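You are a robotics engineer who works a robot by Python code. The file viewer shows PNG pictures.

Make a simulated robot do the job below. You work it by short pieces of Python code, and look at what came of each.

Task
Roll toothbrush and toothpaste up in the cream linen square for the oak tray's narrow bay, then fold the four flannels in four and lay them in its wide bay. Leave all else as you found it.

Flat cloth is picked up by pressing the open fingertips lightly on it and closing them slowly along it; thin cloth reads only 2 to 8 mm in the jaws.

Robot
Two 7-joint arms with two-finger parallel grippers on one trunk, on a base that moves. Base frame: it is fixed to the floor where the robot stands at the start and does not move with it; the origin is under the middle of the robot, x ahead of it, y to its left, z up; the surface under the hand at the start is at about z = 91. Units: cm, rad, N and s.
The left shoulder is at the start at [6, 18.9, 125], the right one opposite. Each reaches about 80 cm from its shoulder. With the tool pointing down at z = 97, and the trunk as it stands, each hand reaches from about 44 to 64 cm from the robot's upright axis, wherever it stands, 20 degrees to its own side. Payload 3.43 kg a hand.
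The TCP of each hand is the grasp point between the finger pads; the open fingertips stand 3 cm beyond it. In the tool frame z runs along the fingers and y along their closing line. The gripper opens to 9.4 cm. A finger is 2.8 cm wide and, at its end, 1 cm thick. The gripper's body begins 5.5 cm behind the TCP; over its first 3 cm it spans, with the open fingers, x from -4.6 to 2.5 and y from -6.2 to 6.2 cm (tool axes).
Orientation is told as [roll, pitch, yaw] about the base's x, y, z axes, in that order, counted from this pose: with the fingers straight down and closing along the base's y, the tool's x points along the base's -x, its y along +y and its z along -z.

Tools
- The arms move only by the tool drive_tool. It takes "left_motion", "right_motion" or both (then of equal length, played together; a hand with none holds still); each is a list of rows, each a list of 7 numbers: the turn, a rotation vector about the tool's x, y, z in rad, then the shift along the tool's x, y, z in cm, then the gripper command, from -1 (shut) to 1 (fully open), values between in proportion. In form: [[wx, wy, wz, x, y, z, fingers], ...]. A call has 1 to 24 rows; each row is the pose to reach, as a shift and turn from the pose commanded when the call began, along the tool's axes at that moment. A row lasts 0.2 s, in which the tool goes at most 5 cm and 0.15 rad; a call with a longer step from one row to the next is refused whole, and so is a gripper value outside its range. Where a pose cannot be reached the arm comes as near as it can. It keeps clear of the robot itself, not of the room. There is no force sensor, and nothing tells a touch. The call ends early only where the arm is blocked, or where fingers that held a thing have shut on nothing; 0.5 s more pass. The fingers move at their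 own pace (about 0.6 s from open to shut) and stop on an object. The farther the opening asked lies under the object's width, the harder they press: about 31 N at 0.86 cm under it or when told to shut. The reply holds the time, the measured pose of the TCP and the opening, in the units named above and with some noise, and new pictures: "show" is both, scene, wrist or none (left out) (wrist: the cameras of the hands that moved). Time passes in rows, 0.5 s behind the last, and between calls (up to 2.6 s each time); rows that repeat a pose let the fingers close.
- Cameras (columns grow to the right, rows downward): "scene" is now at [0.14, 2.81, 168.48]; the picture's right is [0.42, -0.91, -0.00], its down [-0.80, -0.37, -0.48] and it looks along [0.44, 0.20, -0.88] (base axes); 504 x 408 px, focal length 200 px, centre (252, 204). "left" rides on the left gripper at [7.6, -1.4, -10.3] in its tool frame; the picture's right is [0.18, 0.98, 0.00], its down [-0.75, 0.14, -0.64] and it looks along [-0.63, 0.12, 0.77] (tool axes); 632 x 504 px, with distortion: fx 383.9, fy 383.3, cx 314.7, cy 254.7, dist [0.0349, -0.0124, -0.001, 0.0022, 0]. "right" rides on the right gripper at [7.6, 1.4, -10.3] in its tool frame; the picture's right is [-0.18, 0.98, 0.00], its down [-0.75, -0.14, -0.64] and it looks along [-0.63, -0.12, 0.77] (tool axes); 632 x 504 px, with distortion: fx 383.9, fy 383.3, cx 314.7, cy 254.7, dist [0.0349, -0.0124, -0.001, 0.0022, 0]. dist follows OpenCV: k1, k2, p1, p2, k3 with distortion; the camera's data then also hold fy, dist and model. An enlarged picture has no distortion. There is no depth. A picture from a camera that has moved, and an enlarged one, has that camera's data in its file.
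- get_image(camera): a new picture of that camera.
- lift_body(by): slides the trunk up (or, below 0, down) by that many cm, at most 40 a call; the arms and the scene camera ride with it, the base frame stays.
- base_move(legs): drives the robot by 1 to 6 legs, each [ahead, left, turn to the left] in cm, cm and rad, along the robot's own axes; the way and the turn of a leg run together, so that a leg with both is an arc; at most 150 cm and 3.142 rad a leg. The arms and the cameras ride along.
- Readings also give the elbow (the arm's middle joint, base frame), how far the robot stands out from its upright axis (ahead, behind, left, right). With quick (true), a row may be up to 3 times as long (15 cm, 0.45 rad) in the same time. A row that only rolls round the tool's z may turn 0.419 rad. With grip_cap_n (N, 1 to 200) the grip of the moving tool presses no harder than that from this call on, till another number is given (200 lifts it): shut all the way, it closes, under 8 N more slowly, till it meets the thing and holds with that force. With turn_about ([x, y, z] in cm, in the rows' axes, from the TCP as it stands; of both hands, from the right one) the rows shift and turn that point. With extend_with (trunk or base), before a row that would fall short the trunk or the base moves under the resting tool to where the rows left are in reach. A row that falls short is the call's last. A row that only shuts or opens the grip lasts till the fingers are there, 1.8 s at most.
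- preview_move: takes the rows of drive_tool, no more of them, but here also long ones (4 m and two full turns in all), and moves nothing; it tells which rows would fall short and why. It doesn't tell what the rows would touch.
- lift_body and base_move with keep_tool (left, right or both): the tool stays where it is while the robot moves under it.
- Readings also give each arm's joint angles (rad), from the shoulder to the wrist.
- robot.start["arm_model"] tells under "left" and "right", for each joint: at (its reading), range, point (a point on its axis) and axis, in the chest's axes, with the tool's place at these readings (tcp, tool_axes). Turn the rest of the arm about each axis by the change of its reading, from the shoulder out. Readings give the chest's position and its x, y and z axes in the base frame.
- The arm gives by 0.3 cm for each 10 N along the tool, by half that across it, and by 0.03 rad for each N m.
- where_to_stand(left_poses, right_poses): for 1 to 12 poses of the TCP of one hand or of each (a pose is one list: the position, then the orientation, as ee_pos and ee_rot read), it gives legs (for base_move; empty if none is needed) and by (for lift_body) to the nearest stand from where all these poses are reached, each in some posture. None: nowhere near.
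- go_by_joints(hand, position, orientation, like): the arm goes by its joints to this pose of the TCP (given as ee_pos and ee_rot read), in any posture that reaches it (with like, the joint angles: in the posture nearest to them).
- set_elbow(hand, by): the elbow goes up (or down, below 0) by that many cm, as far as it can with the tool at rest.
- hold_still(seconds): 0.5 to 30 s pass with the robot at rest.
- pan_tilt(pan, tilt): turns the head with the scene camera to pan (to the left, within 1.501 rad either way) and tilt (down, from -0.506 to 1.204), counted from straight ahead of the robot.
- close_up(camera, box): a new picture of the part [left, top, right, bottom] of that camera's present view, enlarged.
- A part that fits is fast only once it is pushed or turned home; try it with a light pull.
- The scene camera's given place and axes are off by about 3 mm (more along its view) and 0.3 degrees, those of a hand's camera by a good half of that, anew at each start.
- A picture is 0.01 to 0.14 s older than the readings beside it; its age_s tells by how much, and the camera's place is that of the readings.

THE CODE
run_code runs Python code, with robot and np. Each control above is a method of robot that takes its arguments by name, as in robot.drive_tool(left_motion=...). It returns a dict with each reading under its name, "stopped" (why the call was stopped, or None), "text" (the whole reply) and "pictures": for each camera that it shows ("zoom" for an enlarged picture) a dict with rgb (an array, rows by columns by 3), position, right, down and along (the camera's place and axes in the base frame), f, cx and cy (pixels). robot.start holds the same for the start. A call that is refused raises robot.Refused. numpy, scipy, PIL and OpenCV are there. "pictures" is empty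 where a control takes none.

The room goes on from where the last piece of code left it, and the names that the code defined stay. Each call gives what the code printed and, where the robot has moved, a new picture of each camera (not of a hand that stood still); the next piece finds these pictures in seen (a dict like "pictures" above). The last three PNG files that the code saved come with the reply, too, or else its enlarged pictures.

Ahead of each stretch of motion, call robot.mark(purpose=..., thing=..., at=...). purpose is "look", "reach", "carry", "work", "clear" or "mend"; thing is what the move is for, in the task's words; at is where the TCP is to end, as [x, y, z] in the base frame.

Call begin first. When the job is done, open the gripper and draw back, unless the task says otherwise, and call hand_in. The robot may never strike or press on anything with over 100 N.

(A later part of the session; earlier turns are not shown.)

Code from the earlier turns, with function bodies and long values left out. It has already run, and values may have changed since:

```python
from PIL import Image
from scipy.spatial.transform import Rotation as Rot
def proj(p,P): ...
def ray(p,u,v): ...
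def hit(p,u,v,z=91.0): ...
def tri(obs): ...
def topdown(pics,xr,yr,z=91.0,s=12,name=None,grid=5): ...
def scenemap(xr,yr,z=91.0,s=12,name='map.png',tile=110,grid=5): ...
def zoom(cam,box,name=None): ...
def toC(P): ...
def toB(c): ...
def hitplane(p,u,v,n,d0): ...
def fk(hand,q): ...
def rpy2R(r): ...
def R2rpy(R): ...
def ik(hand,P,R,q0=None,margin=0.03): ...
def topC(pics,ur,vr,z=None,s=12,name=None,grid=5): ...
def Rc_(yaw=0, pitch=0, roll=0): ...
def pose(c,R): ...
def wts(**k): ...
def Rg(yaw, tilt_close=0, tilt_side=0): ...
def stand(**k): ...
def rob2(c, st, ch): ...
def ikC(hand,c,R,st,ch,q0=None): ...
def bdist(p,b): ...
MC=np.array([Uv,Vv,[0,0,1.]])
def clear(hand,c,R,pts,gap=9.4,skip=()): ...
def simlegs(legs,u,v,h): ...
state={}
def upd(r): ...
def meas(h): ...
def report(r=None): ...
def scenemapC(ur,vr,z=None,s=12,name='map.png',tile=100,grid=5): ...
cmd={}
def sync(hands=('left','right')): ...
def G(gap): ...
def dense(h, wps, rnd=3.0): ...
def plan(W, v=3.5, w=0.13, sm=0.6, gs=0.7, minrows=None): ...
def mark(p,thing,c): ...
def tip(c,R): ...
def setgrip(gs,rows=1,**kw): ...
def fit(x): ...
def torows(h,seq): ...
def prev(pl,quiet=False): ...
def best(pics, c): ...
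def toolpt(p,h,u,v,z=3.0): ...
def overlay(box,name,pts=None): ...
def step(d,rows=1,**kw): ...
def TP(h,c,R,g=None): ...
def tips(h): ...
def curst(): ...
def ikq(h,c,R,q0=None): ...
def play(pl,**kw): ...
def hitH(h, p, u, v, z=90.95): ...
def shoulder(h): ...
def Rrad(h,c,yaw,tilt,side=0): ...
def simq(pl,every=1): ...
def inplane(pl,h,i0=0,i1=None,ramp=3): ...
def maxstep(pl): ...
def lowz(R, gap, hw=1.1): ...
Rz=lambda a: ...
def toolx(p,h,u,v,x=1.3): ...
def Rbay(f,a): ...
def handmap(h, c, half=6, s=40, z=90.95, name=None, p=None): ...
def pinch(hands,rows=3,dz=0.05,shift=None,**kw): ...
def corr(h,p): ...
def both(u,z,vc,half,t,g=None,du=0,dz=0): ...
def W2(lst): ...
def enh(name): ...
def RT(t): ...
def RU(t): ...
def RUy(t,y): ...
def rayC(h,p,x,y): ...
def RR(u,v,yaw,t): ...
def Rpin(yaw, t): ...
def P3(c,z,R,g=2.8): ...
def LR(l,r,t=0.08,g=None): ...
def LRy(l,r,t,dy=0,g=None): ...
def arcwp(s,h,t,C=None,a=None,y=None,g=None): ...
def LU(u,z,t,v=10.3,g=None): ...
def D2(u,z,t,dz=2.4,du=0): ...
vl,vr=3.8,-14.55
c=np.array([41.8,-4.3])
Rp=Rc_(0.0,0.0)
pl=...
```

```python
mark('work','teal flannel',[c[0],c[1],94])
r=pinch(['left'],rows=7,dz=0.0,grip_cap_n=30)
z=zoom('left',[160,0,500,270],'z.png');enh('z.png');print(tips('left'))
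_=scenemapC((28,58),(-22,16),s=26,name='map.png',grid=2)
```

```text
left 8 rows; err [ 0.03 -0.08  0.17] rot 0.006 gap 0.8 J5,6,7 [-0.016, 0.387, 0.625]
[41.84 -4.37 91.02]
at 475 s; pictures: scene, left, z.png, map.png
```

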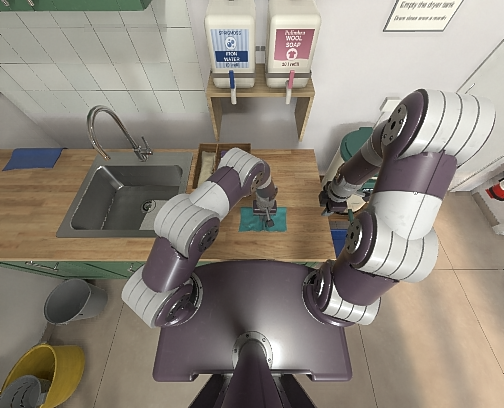

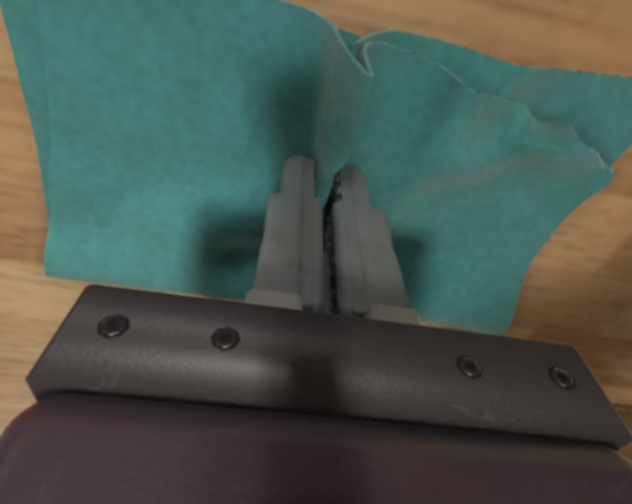

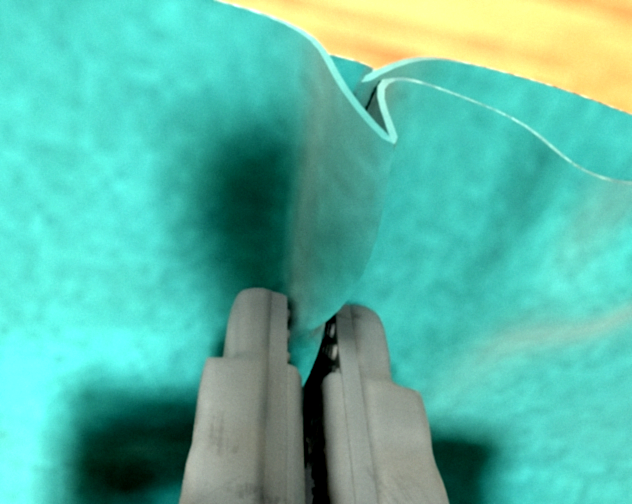

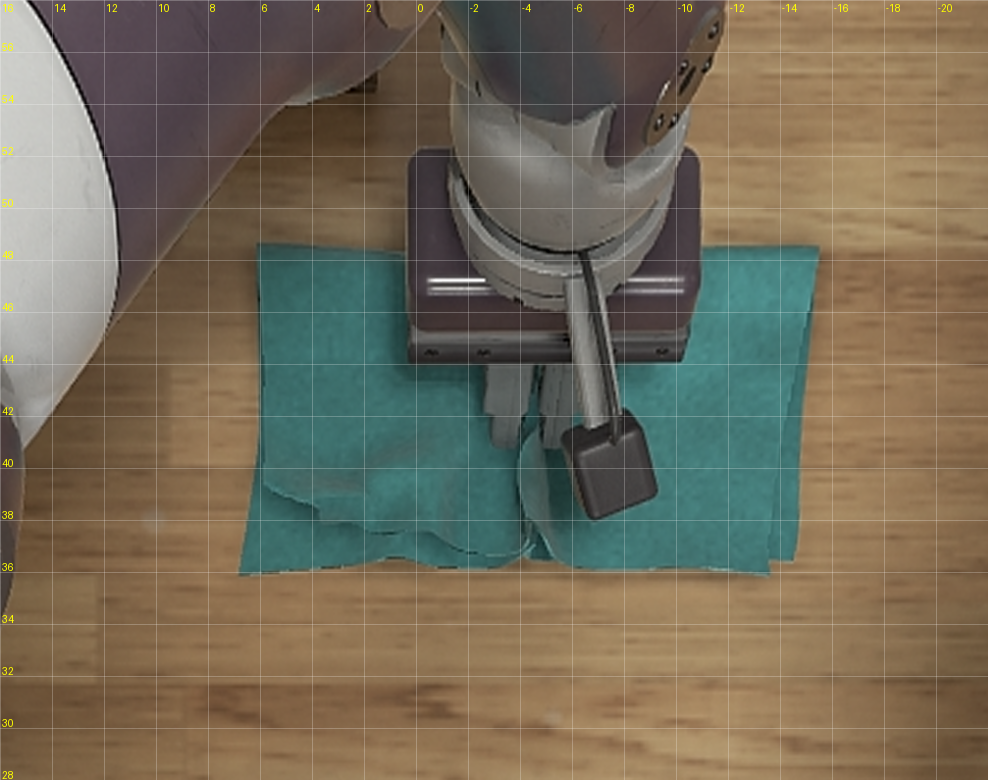

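```python
mark('work','teal flannel',[42,-4.3,109])
pl=plan({'left':[TP('left',[c[0],c[1],95],Rp),TP('left',[c[0],c[1],105.5],Rp)]},v=[1.3,1.9])
if prev(pl,True):
    r=play(pl)
    z=zoom('left',[160,0,500,270],'z.png');enh('z.png')
    zs=zoom('scene',[235,185,295,233],'z2.png');enh('z2.png')
    Image.fromarray(robot.get_image(camera='right')['pictures']['right']['rgb']).save('r.png')
```

```text
left 10 rows; err [-0.01 -0.04 -0.08] rot 0.005 gap 0.64 J5,6,7 [-0.01, 0.623, 0.618]
at 479 s; pictures: scene, left, z.png, z2.png, r.png
```

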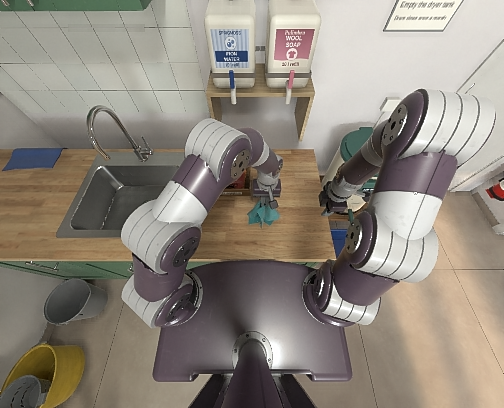

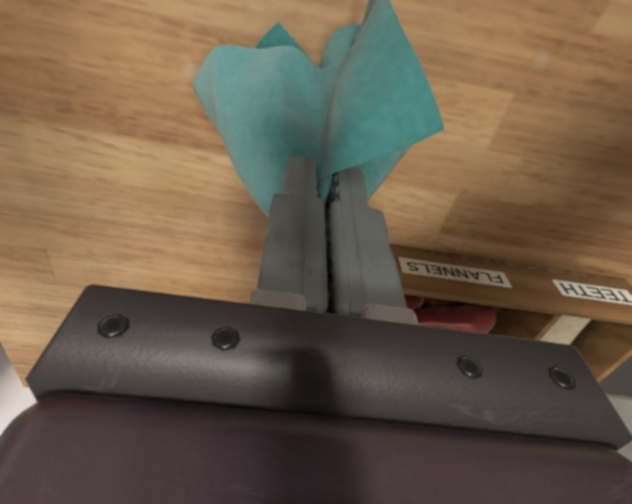

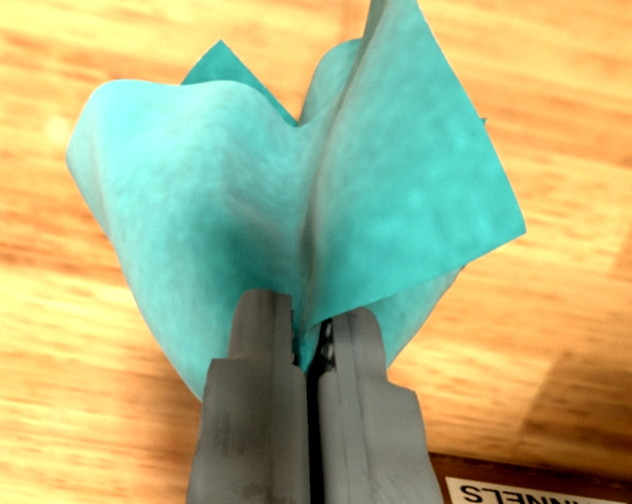

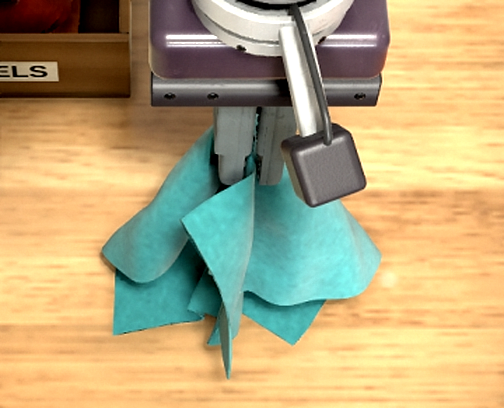

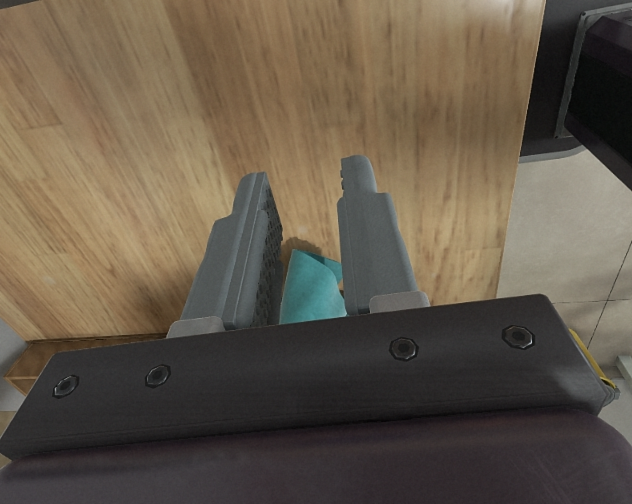

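```python
zs=zoom('scene',[243,196,285,230],'z2.png');enh('z2.png')
pL=robot.get_image(camera='left')['pictures']['left']
zl=zoom('left',[170,0,470,240],'z.png');enh('z.png')
zr=zoom('right',[260,230,370,330],'z3.png');enh('z3.png')
```

```text
at 479 s; pictures: z2.png, z.png, z3.png
```

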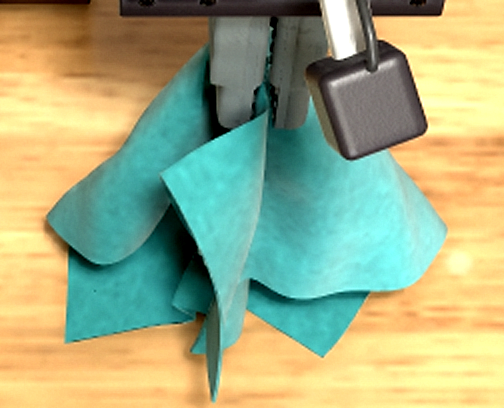

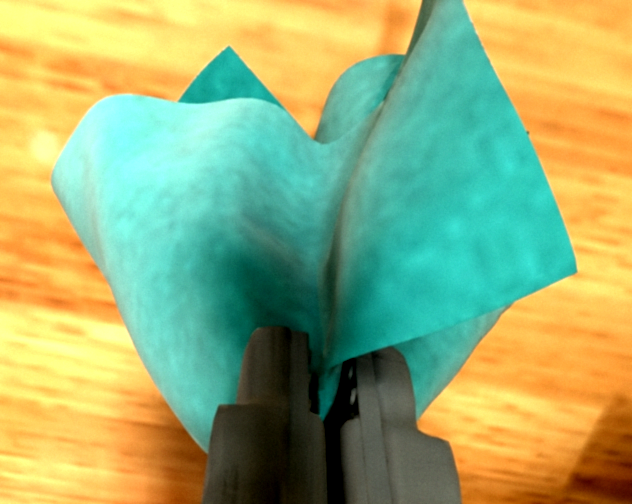

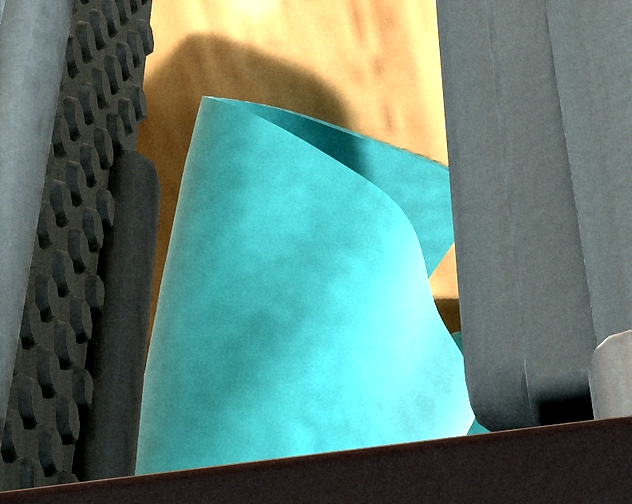

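```python
zlc=corr('left',zl);zrc=corr('right',zr)
for nm,obs in [('bottom right',[(zs,324,357),(zlc,230,46)]),('bottom left',[(zs,66,342),(zlc,528,132)]),('fold right',[(zs,446,240),(zlc,52,178),(zrc,204,97)]),('near mid',[(zs,163,177),(zlc,577,271)])]:
    X,e=tri(obs);print(nm,toC(X),e)
for zz in(91,93,95,97): print(zz,'foldL',toC(hit(zs,48,218,zz)),'tipA',toC(hit(zs,213,400,zz)),'tipB',toC(hit(zs,193,352,zz)))
print(tips('left'))
```

```text
bottom right [39.01 -7.34 90.56] [array([ 0.1, -0.1]), array([ 0.2, -0. ])]
bottom left [39.67  2.35 90.45] [array([ 0. , -0.2]), array([ 0.1, -0.1])]
fold right [ 43.14 -11.93  93.08] [array([  1.3, -11.8]), array([4.2, 6.5]), array([ 29.1, -13.4])]
near mid [ 38.3   -0.98 106.41] [array([-0.3, -1. ]), array([-0.2, -1.9])]
91 foldL [44.62  3.08 91.  ] tipA [37.1  -3.12 91.  ] tipB [39.02 -2.41 91.  ]
93 foldL [43.6   3.02 93.  ] tipA [36.27 -3.03 93.  ] tipB [38.14 -2.34 93.  ]
95 foldL [42.59  2.96 95.  ] tipA [35.44 -2.94 95.  ] tipB [37.27 -2.26 95.  ]
97 foldL [41.58  2.9  97.  ] tipA [34.61 -2.85 97.  ] tipB [36.39 -2.19 97.  ]
[ 41.8   -4.32 105.42]
at 479 s; pictures: none, as the robot has not moved
```

```python
mark('mend','teal flannel',[53,-7,97])
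pl=plan({'left':[TP('left',[46.5,-5.3,104],Rc_(-0.25,0.1)),TP('left',[51,-6.5,99.5],Rc_(-0.4,0.12)),TP('left',[53.5,-7,95],Rc_(-0.45,0.12))]},v=1.8)
if prev(pl,True):
    r=play(pl)
    _=scenemapC((30,60),(-20,12),s=28,name='map.png',grid=2)
```

```text
left 11 rows; err [-0.02 -0.03 -0.08] rot 0.004 gap 0.67 J5,6,7 [-0.113, 0.628, 0.19]
at 482 s; pictures: scene, left, map.png
```

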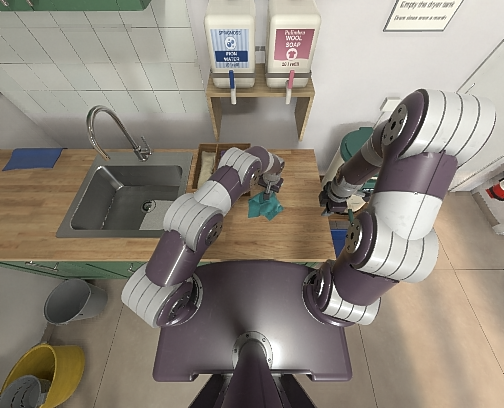

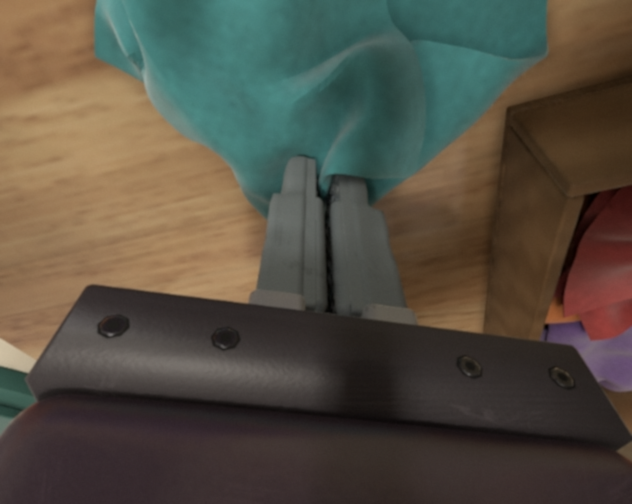

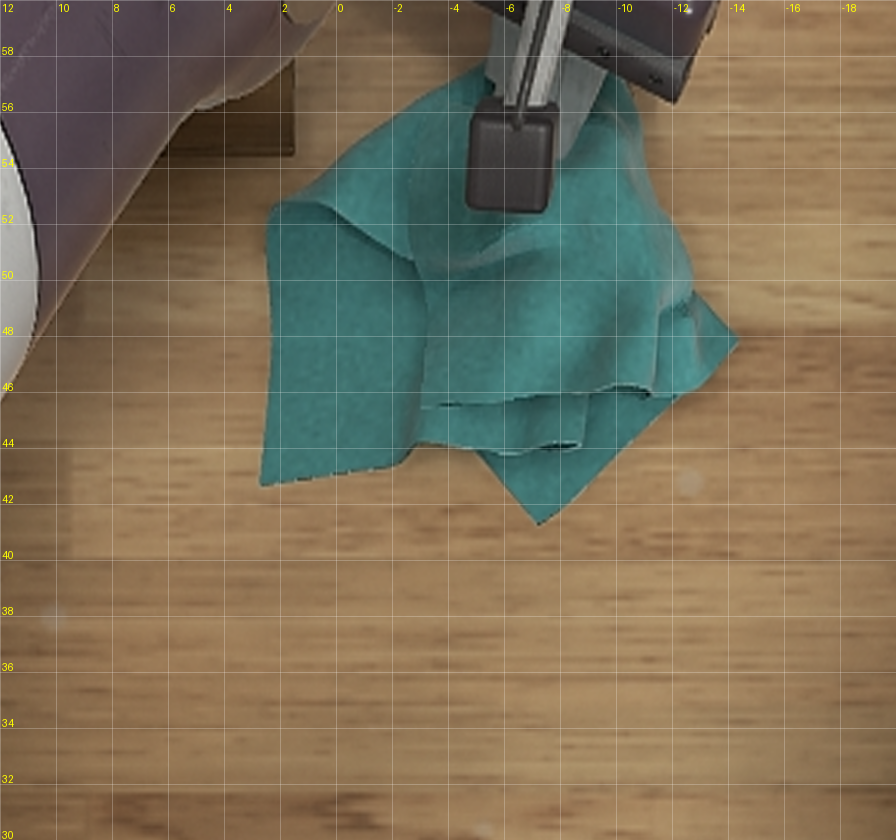

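```python
RLp=Rc_(-np.pi/2+0.14,0.04);cl=[43.85,1.2]
mark('mend','teal flannel',[cl[0],cl[1],94])
R1=cmd['left'][1]
pl=plan({'left':[TP('left',[54,-7,93.6],R1),TP('left',[54,-7,93.9],R1,G(2.8)),TP('left',[53,-6,98.5],Rc_(-0.6,0.1),G(2.8)),TP('left',[44.5,0.8,97],RLp,G(2.8)),TP('left',cl+[93],RLp,G(2.8))]},v=[1.2,1,2.5,3,2],w=0.14,gs=0.3)
if prev(pl,True):
    r=play(pl)
    handmap('left',(44,0),half=5,s=60,z=91.0,name='h1.png')
```

```text
left 15 rows; err [-0.06  0.03 -0.09] rot 0.002 gap 2.88 J5,6,7 [-0.066, 0.311, -0.892]
at 490 s; pictures: scene, left, h1.png
```

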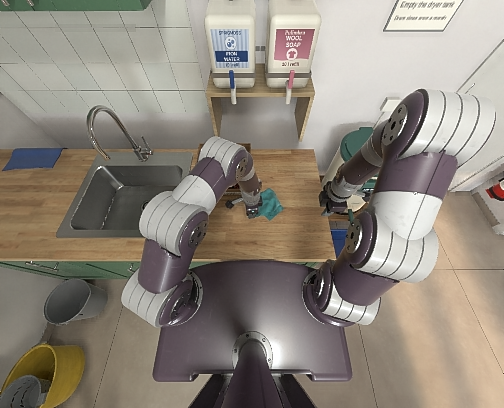

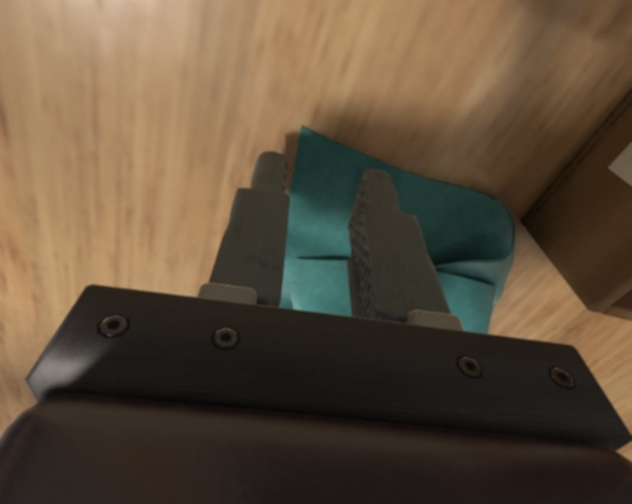

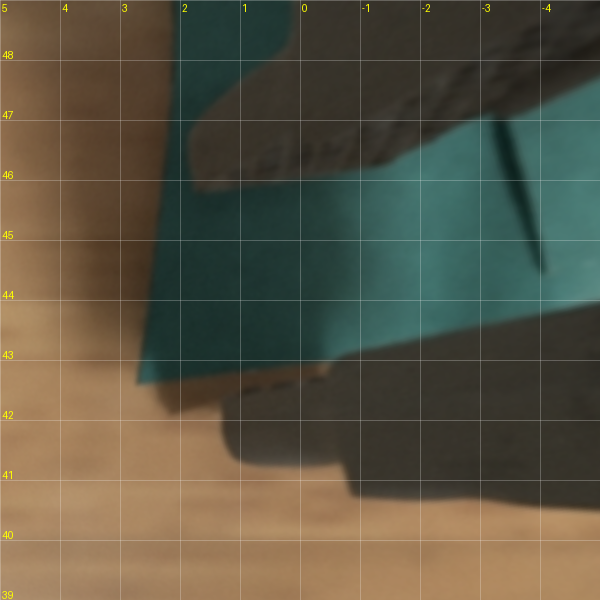

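```python
cl=[43.8,1.0]
pl=plan({'left':[TP('left',cl+[91.6],RLp,G(2.8)),TP('left',cl+[90.68],RLp,G(2.8))]},v=[1.2,0.6])
r=play(pl)
r=pinch(['left'],rows=3,dz=0.0,shift={'left':[0.8,0.1,0.0]},grip_cap_n=25)
z=zoom('left',[230,90,420,280],'z.png');enh('z.png');print(tips('left'))
if state['left_finger_gap']>0.15:
    mark('mend','teal flannel',[43,8,98])
    pl=plan({'left':[TP('left',[44.3,2.5,93],RLp),TP('left',[43,8,95],Rc_(-np.pi/2,0.04))],'right':[TP('right',[38.5,-22,105],Rc_(np.pi/2-0.2,0.05),G(2.8)),TP('right',[39,-15,102],Rc_(np.pi/2-0.6,0.04),G(2.8))]},v=[2,2.4])
    if prev(pl,True):
        r=play(pl)
        _=scenemapC((32,60),(-18,14),s=28,name='map.png',grid=2)
```

```text
left 4 rows; err [0.02 0.   0.25] rot 0.005 gap 2.88 J5,6,7 [-0.075, 0.29, -0.876]
left 4 rows; err [ 0.01 -0.06  0.28] rot 0.007 gap 0.26 J5,6,7 [-0.075, 0.311, -0.89]
[44.63  1.06 90.96]
left 7 rows; err [ 0.02 -0.03 -0.11] rot 0.002 gap 0.26 J5,6,7 [-0.058, 0.236, -1.19]
right 7 rows; err [-0.1   0.05 -0.08] rot 0.004 gap 2.72 J5,6,7 [-0.002, 0.127, -0.869]
at 495 s; pictures: scene, right, left, z.png, map.png
```

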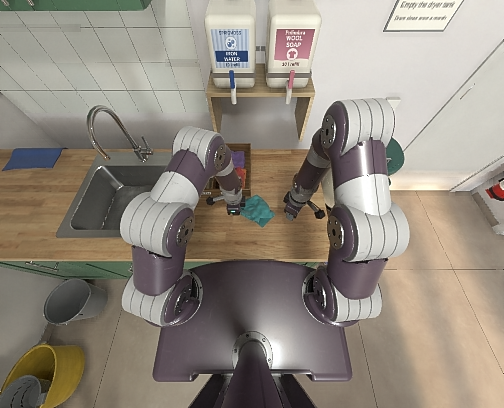

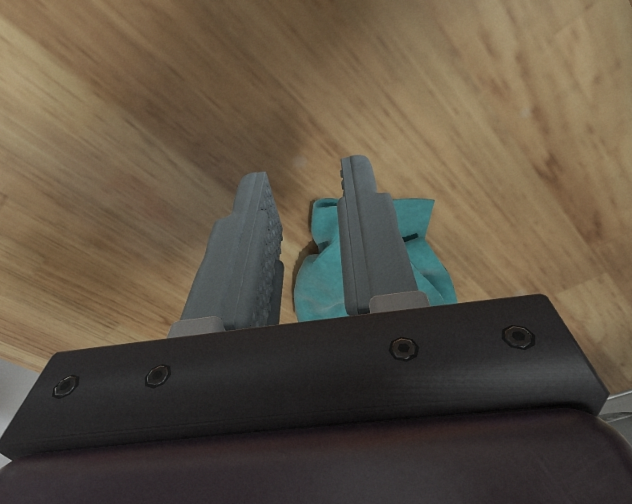

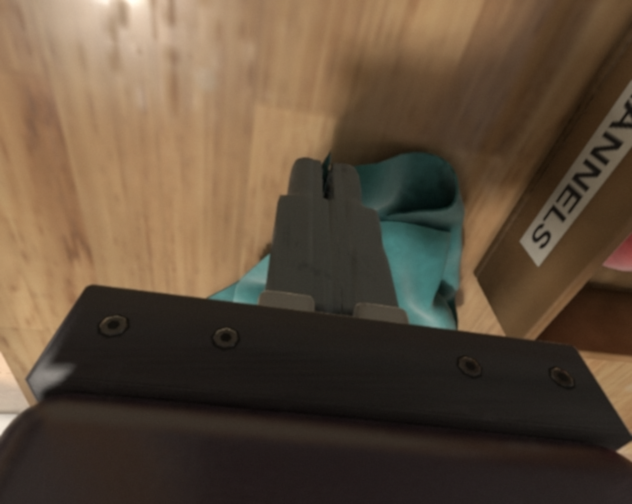

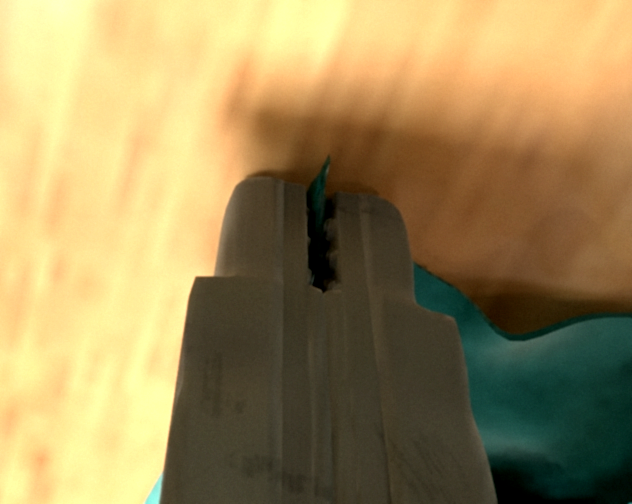

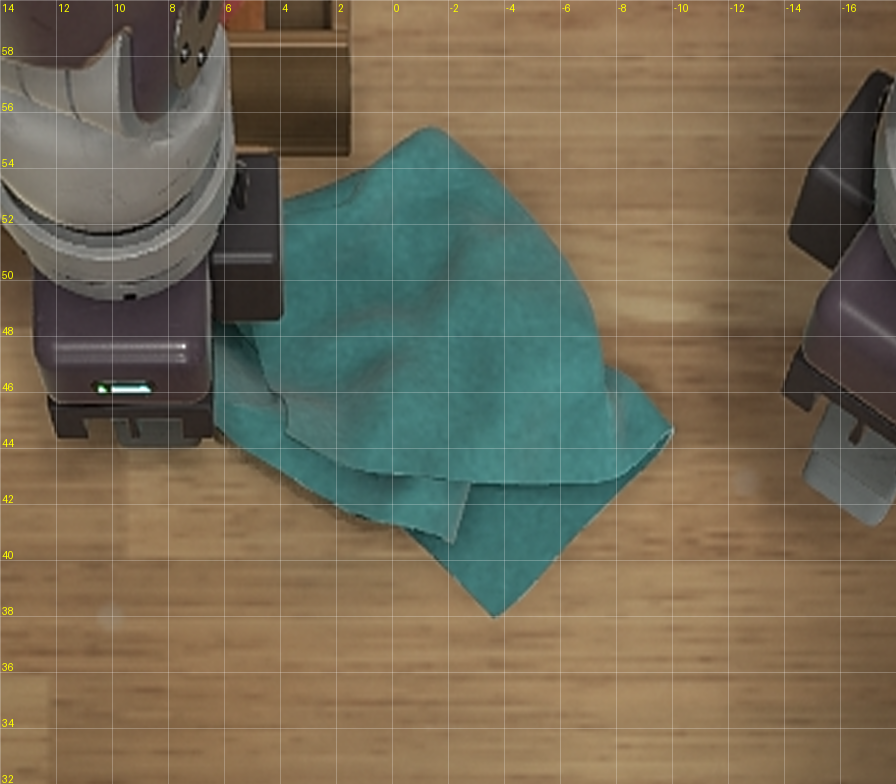

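```python
yR=np.pi/2-0.785;RRp=Rc_(yR)@Rot.from_rotvec([0.04,0,0]).as_matrix()
print('y',MC@RRp[:,1],'z',MC@RRp[:,2])
cr=[39.45,-3.65]
mark('mend','teal flannel',[cr[0],cr[1],94])
pl=plan({'left':[TP('left',[43,8,95],Rc_(-np.pi/2,0.02,-0.12)),TP('left',[43,8,95],Rc_(-np.pi/2,0.0,-0.2))],'right':[TP('right',[39.4,-5.5,96.5],RRp,G(2.8)),TP('right',cr+[93],RRp,G(2.8))]},v=[3,2])
if prev(pl,True):
    r=play(pl)
    handmap('right',(39.5,-3.5),half=4,s=70,z=91.0,name='h2.png')
```

```text
y [-0.71  0.71 -0.04] z [ 0.03 -0.03 -1.  ]
left 7 rows; err [-0.01  0.03 -0.01] rot 0.006 gap 0.26 J5,6,7 [0.639, 0.33, -1.991]
right 7 rows; err [-0.06 -0.01  0.01] rot 0.003 gap 2.72 J5,6,7 [-0.3, 0.124, -0.031]
at 497 s; pictures: scene, right, left, h2.png
```

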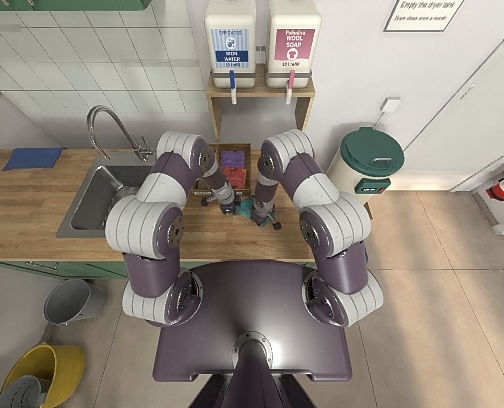

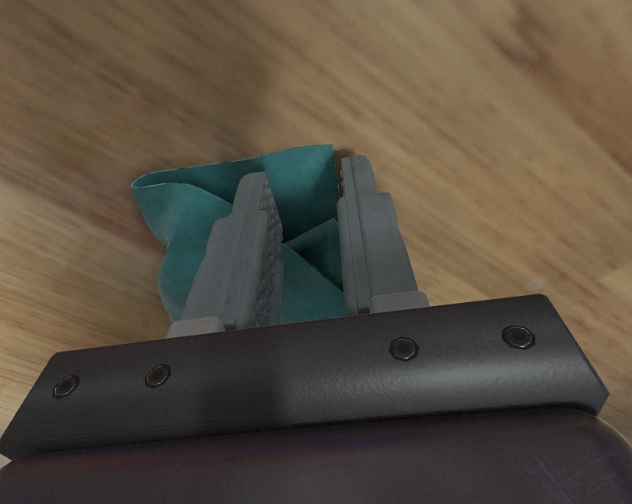

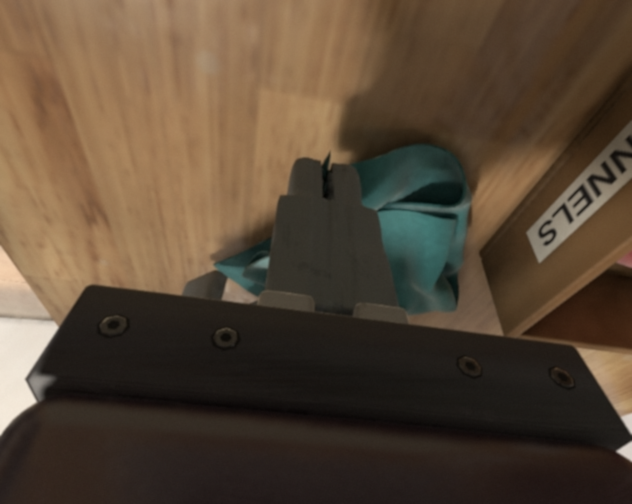

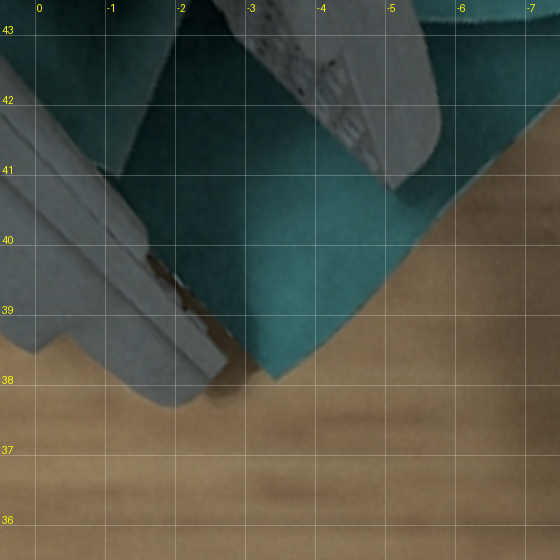

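```python
cr=[39.6,-3.35]
pl=plan({'right':[TP('right',cr+[91.6],RRp,G(2.8)),TP('right',cr+[90.6],RRp,G(2.8))]},v=[1.2,0.6])
r=play(pl)
r=pinch(['right'],rows=3,dz=0.0,shift={'right':[0.5,-0.5,0.0]},grip_cap_n=25)
z=zoom('right',[210,90,400,280],'z3.png');enh('z3.png');print(tips('right'))
```

```text
right 5 rows; err [-0.11 -0.01  0.26] rot 0.003 gap 2.72 J5,6,7 [-0.339, 0.112, 0.016]
right 4 rows; err [-0.05  0.01  0.29] rot 0.003 gap 0.19 J5,6,7 [-0.344, 0.112, 0.0]
[40.06 -3.84 90.89]
at 500 s; pictures: scene, right, z3.png
```

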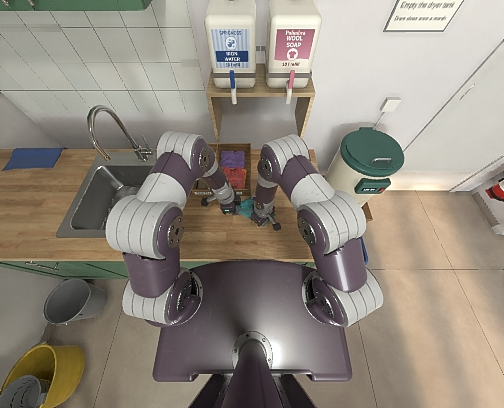

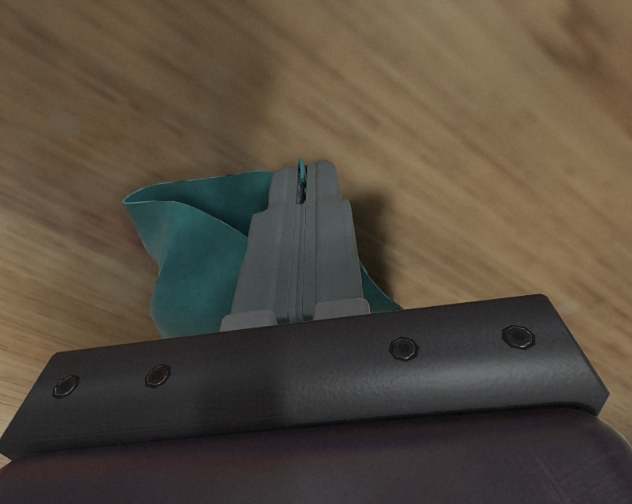

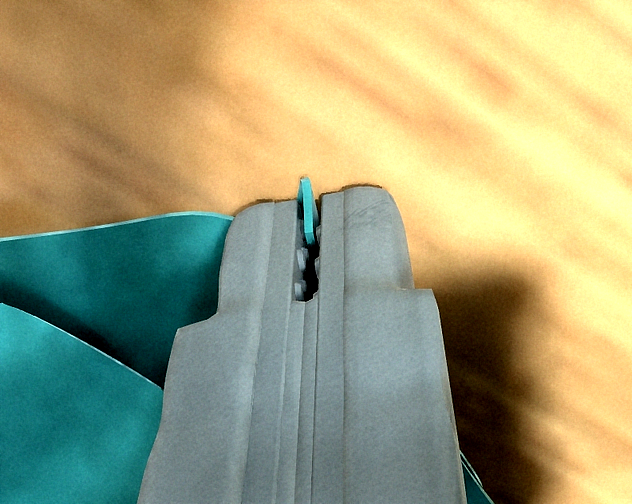

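```python
hf=10.6;vc=-7
mark('mend','teal flannel',[40,3.6,120])
w1={'left':TP('left',[43,7,99],Rrad('left',[43,7],-np.pi/2,0.02)),'right':TP('right',[41.5,-10,98],Rrad('right',[41.5,-10],1.25,0.02))}
pl=plan(W2([w1,both(43,108,-5,hf-0.3,.04),both(40,117,vc,hf,.05)]),v=[2.2,2.8,2.8],w=0.12)
if prev(pl,True):
    r=play(pl)
print(tips('left'),tips('right'))
```

```text
left 14 rows; err [ 0.01 -0.08 -0.06] rot 0.002 gap 0.26 J5,6,7 [0.0, 0.733, -1.112]
right 14 rows; err [-0.11 -0.1  -0.09] rot 0.007 gap 0.19 J5,6,7 [0.012, 0.613, -1.574]
[ 40.01   3.52 116.94] [ 39.88 -17.68 116.91]
at 504 s; pictures: scene, right, left
```

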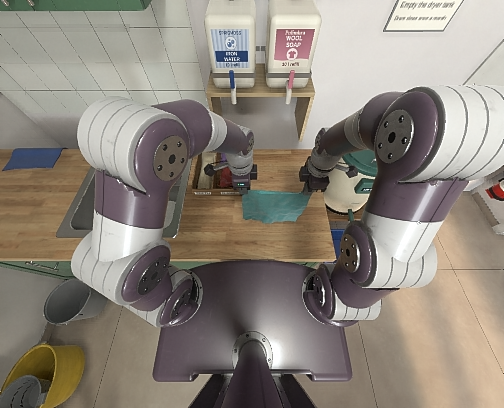

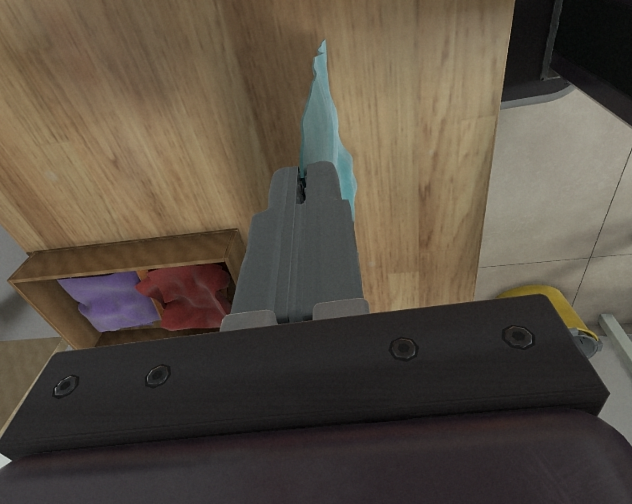

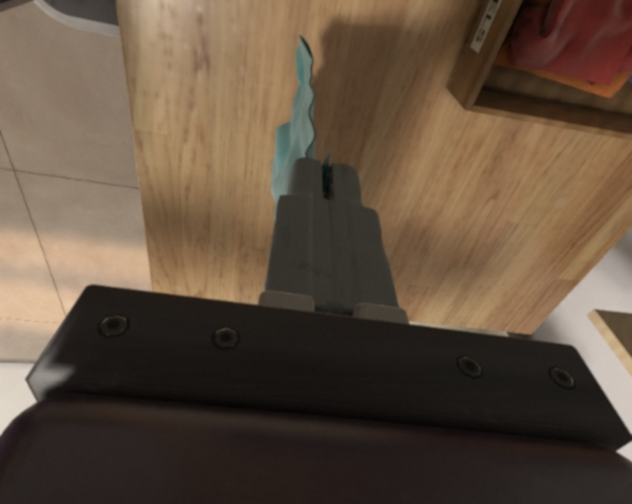

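```python
zs=zoom('scene',[220,180,320,250],'z2.png');enh('z2.png')
zl=zoom('left',[180,0,460,220],'z.png');enh('z.png');zr=zoom('right',[170,0,450,220],'z3.png');enh('z3.png')
```

```text
at 506 s; pictures: z2.png, z.png, z3.png
```

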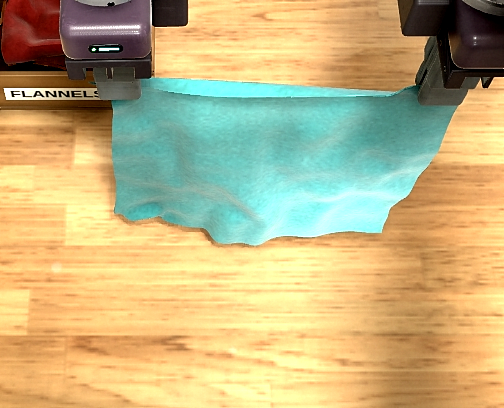

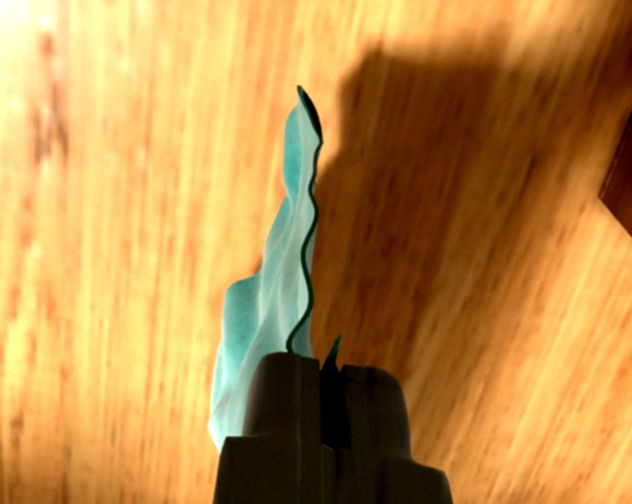

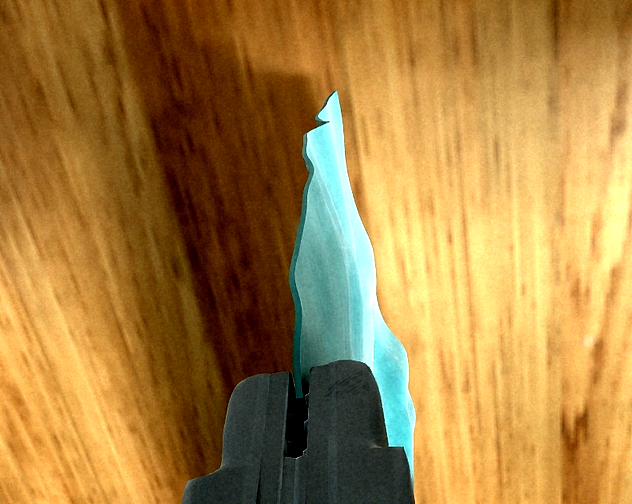

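```python
zl2=zoom('left',[265,20,345,100],'z.png');enh('z.png')
zs2=zoom('scene',[236,206,268,228],'z2.png');enh('z2.png')
zlc=corr('left',zl);zrc=corr('right',zr)
X,e=tri([(zs,115,212),(zlc,299,87)]);print('BL',toC(X),e)
X,e=tri([(zs,382,233),(zrc,337,92)]);print('BR',toC(X),e)
```

```text
BL [40.19  4.61 97.57] [array([ 0.9, -0.7]), array([-1.1, -3.3])]
BR [ 40.1  -18.2   93.94] [array([-1.9, -2. ]), array([ 3.9, -5.8])]
at 506 s; pictures: z.png, z2.png
```

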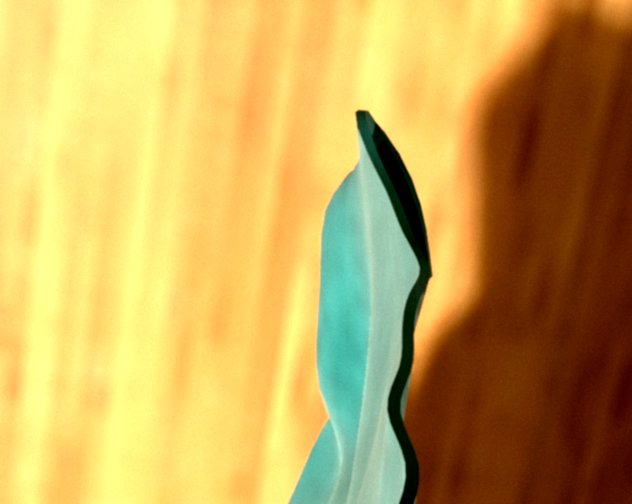

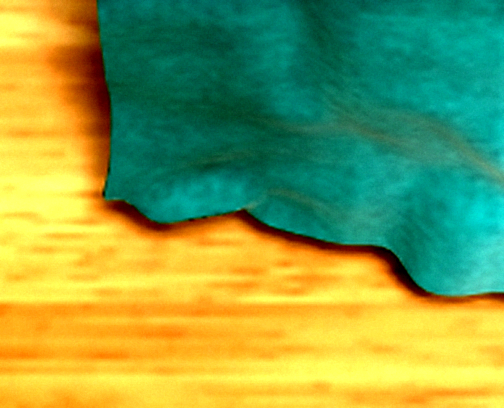

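```python
vc=-15.3;hf=10.6
mark('mend','teal flannel',[30.5,vc+hf,95.5])
pl=plan(W2([both(50,117.5,-14,hf,.2),both(55,116.5,vc,hf,.3)]),v=2.0)
pl=inplane(inplane(pl,'left'),'right')
if prev(pl,True):
    r=play(pl)
    pl=plan(W2([both(54.5,115.6,vc,hf,.3),both(52.5,114.2,vc,hf,.28),both(49,112.5,vc,hf,.25),both(45,110.3,vc,hf,.2),both(41.5,107.6,vc,hf,.18),both(38.5,104.6,vc,hf,.15),both(36,101.5,vc,hf,.12),both(33.2,97,vc,hf,.1),both(31.2,93.5,vc,hf,.1),both(30.5,92.2,vc,hf,.1)]),v=1.8)
    pl=inplane(inplane(pl,'left'),'right')
    if prev(pl,True):
        r=play(pl)
        _=scenemapC((26,60),(-32,4),s=24,name='map.png',grid=2)
```

```text
left 10 rows; err [-0.1  -0.09 -0.08] rot 0.002 gap 0.26 J5,6,7 [-0.003, 0.667, -1.096]
right 10 rows; err [-0.2  -0.11 -0.02] rot 0.009 gap 0.19 J5,6,7 [0.023, 0.485, -1.765]
left 21 rows; err [ 0.1  -0.14 -0.09] rot 0.003 gap 0.26 J5,6,7 [0.002, -0.059, -0.764]
right 21 rows; err [-0.06  0.   -0.13] rot 0.009 gap 0.19 J5,6,7 [-0.065, -0.159, -1.847]
at 514 s; pictures: scene, right, left, map.png
```

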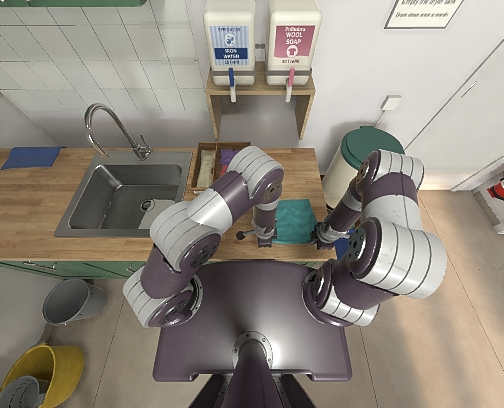

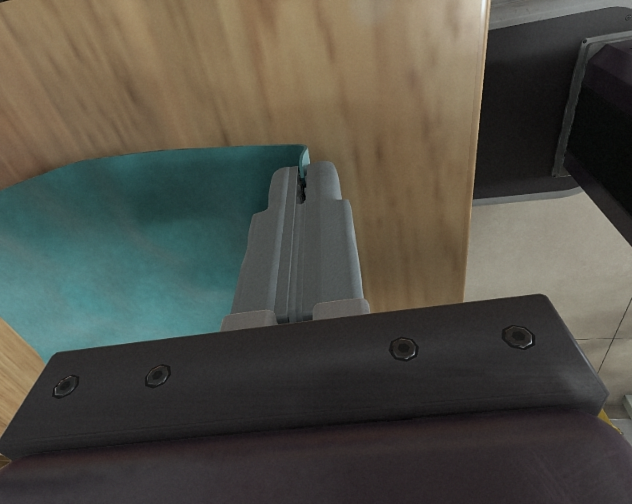

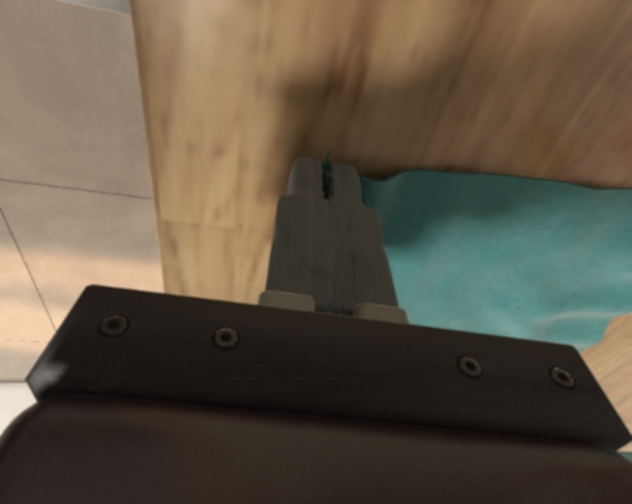

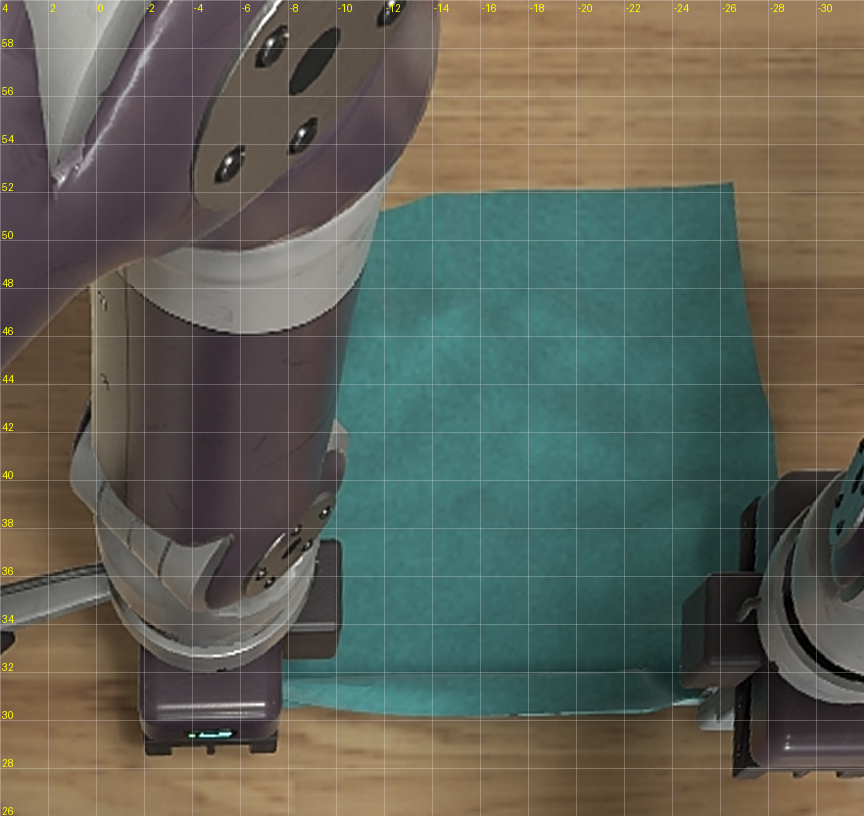

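```python
mark('mend','teal flannel',[45,-5,99])
R1=cmd['left'][1]
pl=plan({'left':[TP('left',[30.2,-4.7,92.3],R1,G(1.8)),TP('left',[28.8,-4.5,94.5],R1,G(1.8)),TP('left',[33,-4,98],Rrad('left',[33,-4],-1.3,0.05),G(1.2)),TP('left',[45,-4.5,97],Rc_(-1.15,0.0),G(0.3))]},v=[1,1.5,2.5,3],gs=0.5,minrows=[2,1,1,1])
pl=inplane(pl,'left')
if prev(pl,True):
    r=play(pl)
    handmap('left',(48,-5),half=8,s=45,z=91.2,name='h1.png')
```

```text
left 12 rows; err [-0.02 -0.03 -0.06] rot 0.006 gap 0.42 J5,6,7 [-0.007, 0.518, -0.579]
at 517 s; pictures: scene, left, h1.png
```

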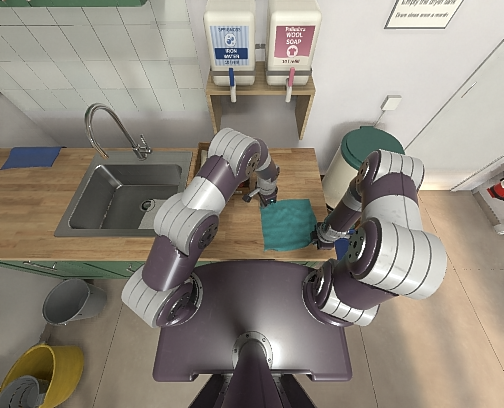

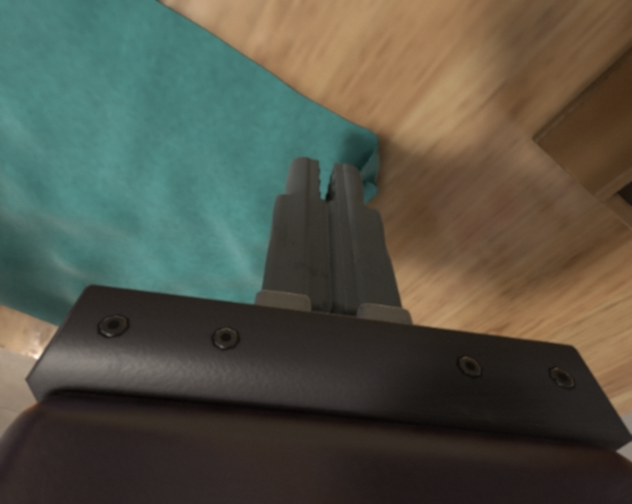

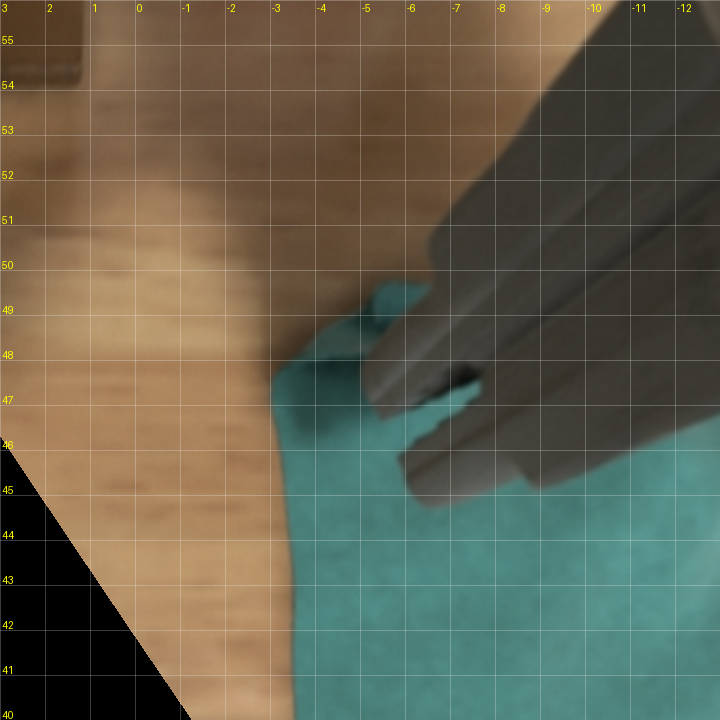

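```python
mark('look','teal flannel',[45,-4.5,100])
r=setgrip({'left':G(7)},rows=1)
handmap('left',(48,-7),half=7,s=55,z=91.2,name='h1.png');enh('h1.png')
z=zoom('left',[270,90,470,300],'z.png');enh('z.png')
```

```text
left 1 rows; err [-0.01 -0.05 -0.04] rot 0.009 gap 6.98 J5,6,7 [-0.009, 0.524, -0.578]
at 518 s; pictures: scene, left, h1.png, z.png
```

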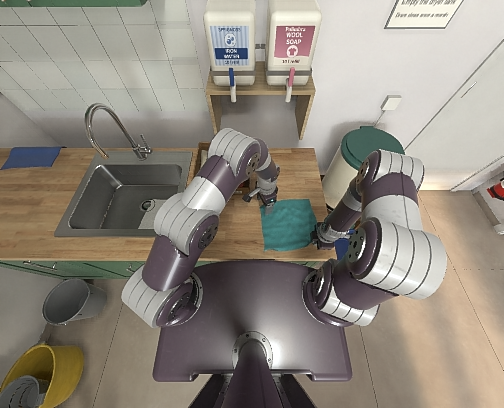

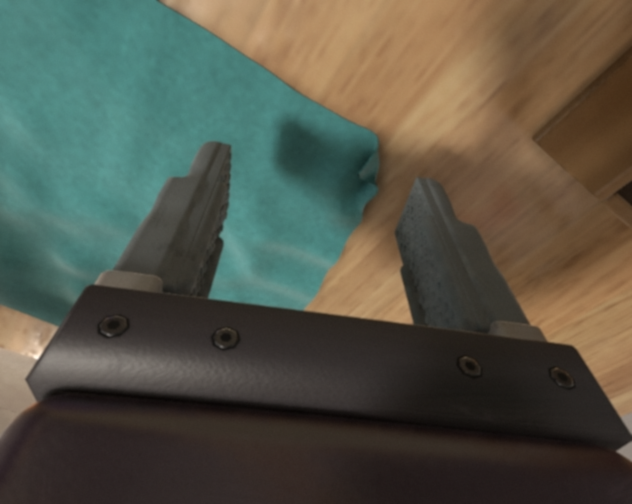

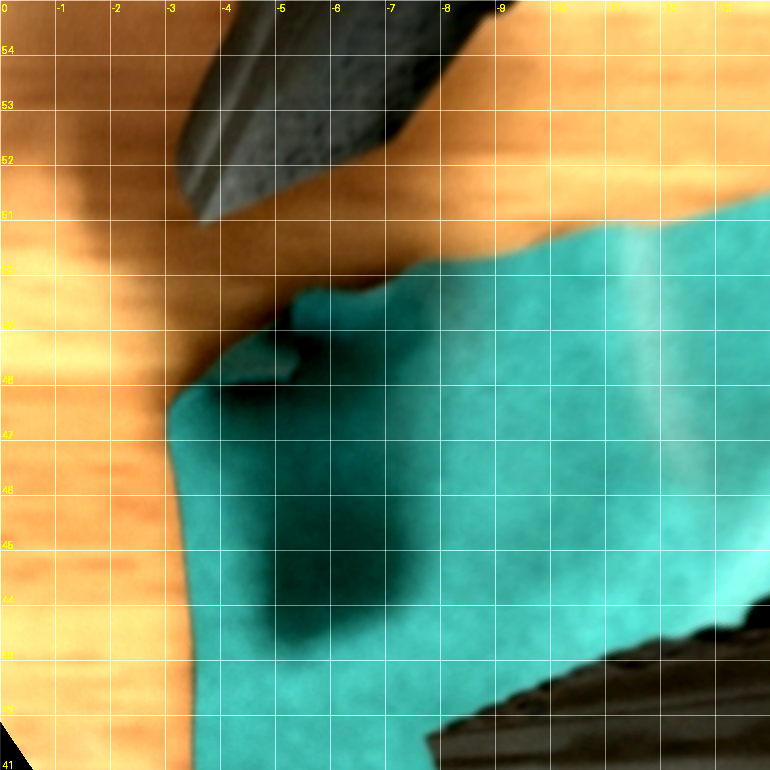

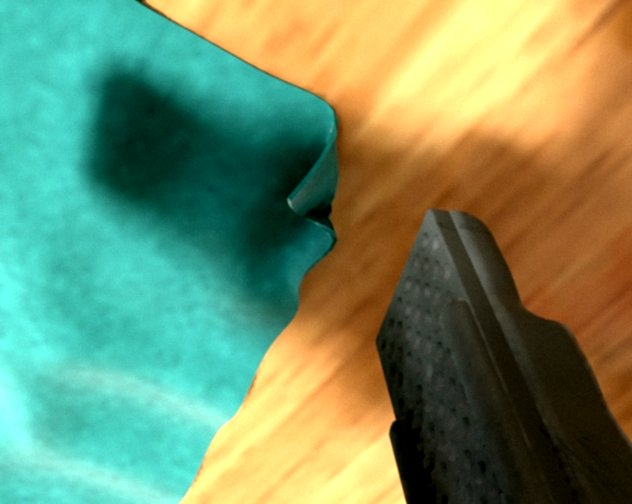

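```python
zl_a=corr('left',z)
mark('look','teal flannel',[50,3,102])
pl=plan({'left':[TP('left',[49,2,98.5],Rc_(-1.57,0.0),G(7))]},v=2.5)
if prev(pl,True):
    r=play(pl)
    zl=zoom('left',[230,170,420,320],'z.png');enh('z.png')
    zs=zoom('scene',[254,190,290,218],'z2.png');enh('z2.png')
    _=scenemapC((26,60),(-32,4),s=24,name='map.png',grid=2)
```

```text
left 5 rows; err [ 0.04 -0.02 -0.01] rot 0.006 gap 6.98 J5,6,7 [0.003, 0.559, -1.18]
at 519 s; pictures: scene, left, z.png, z2.png, map.png
```

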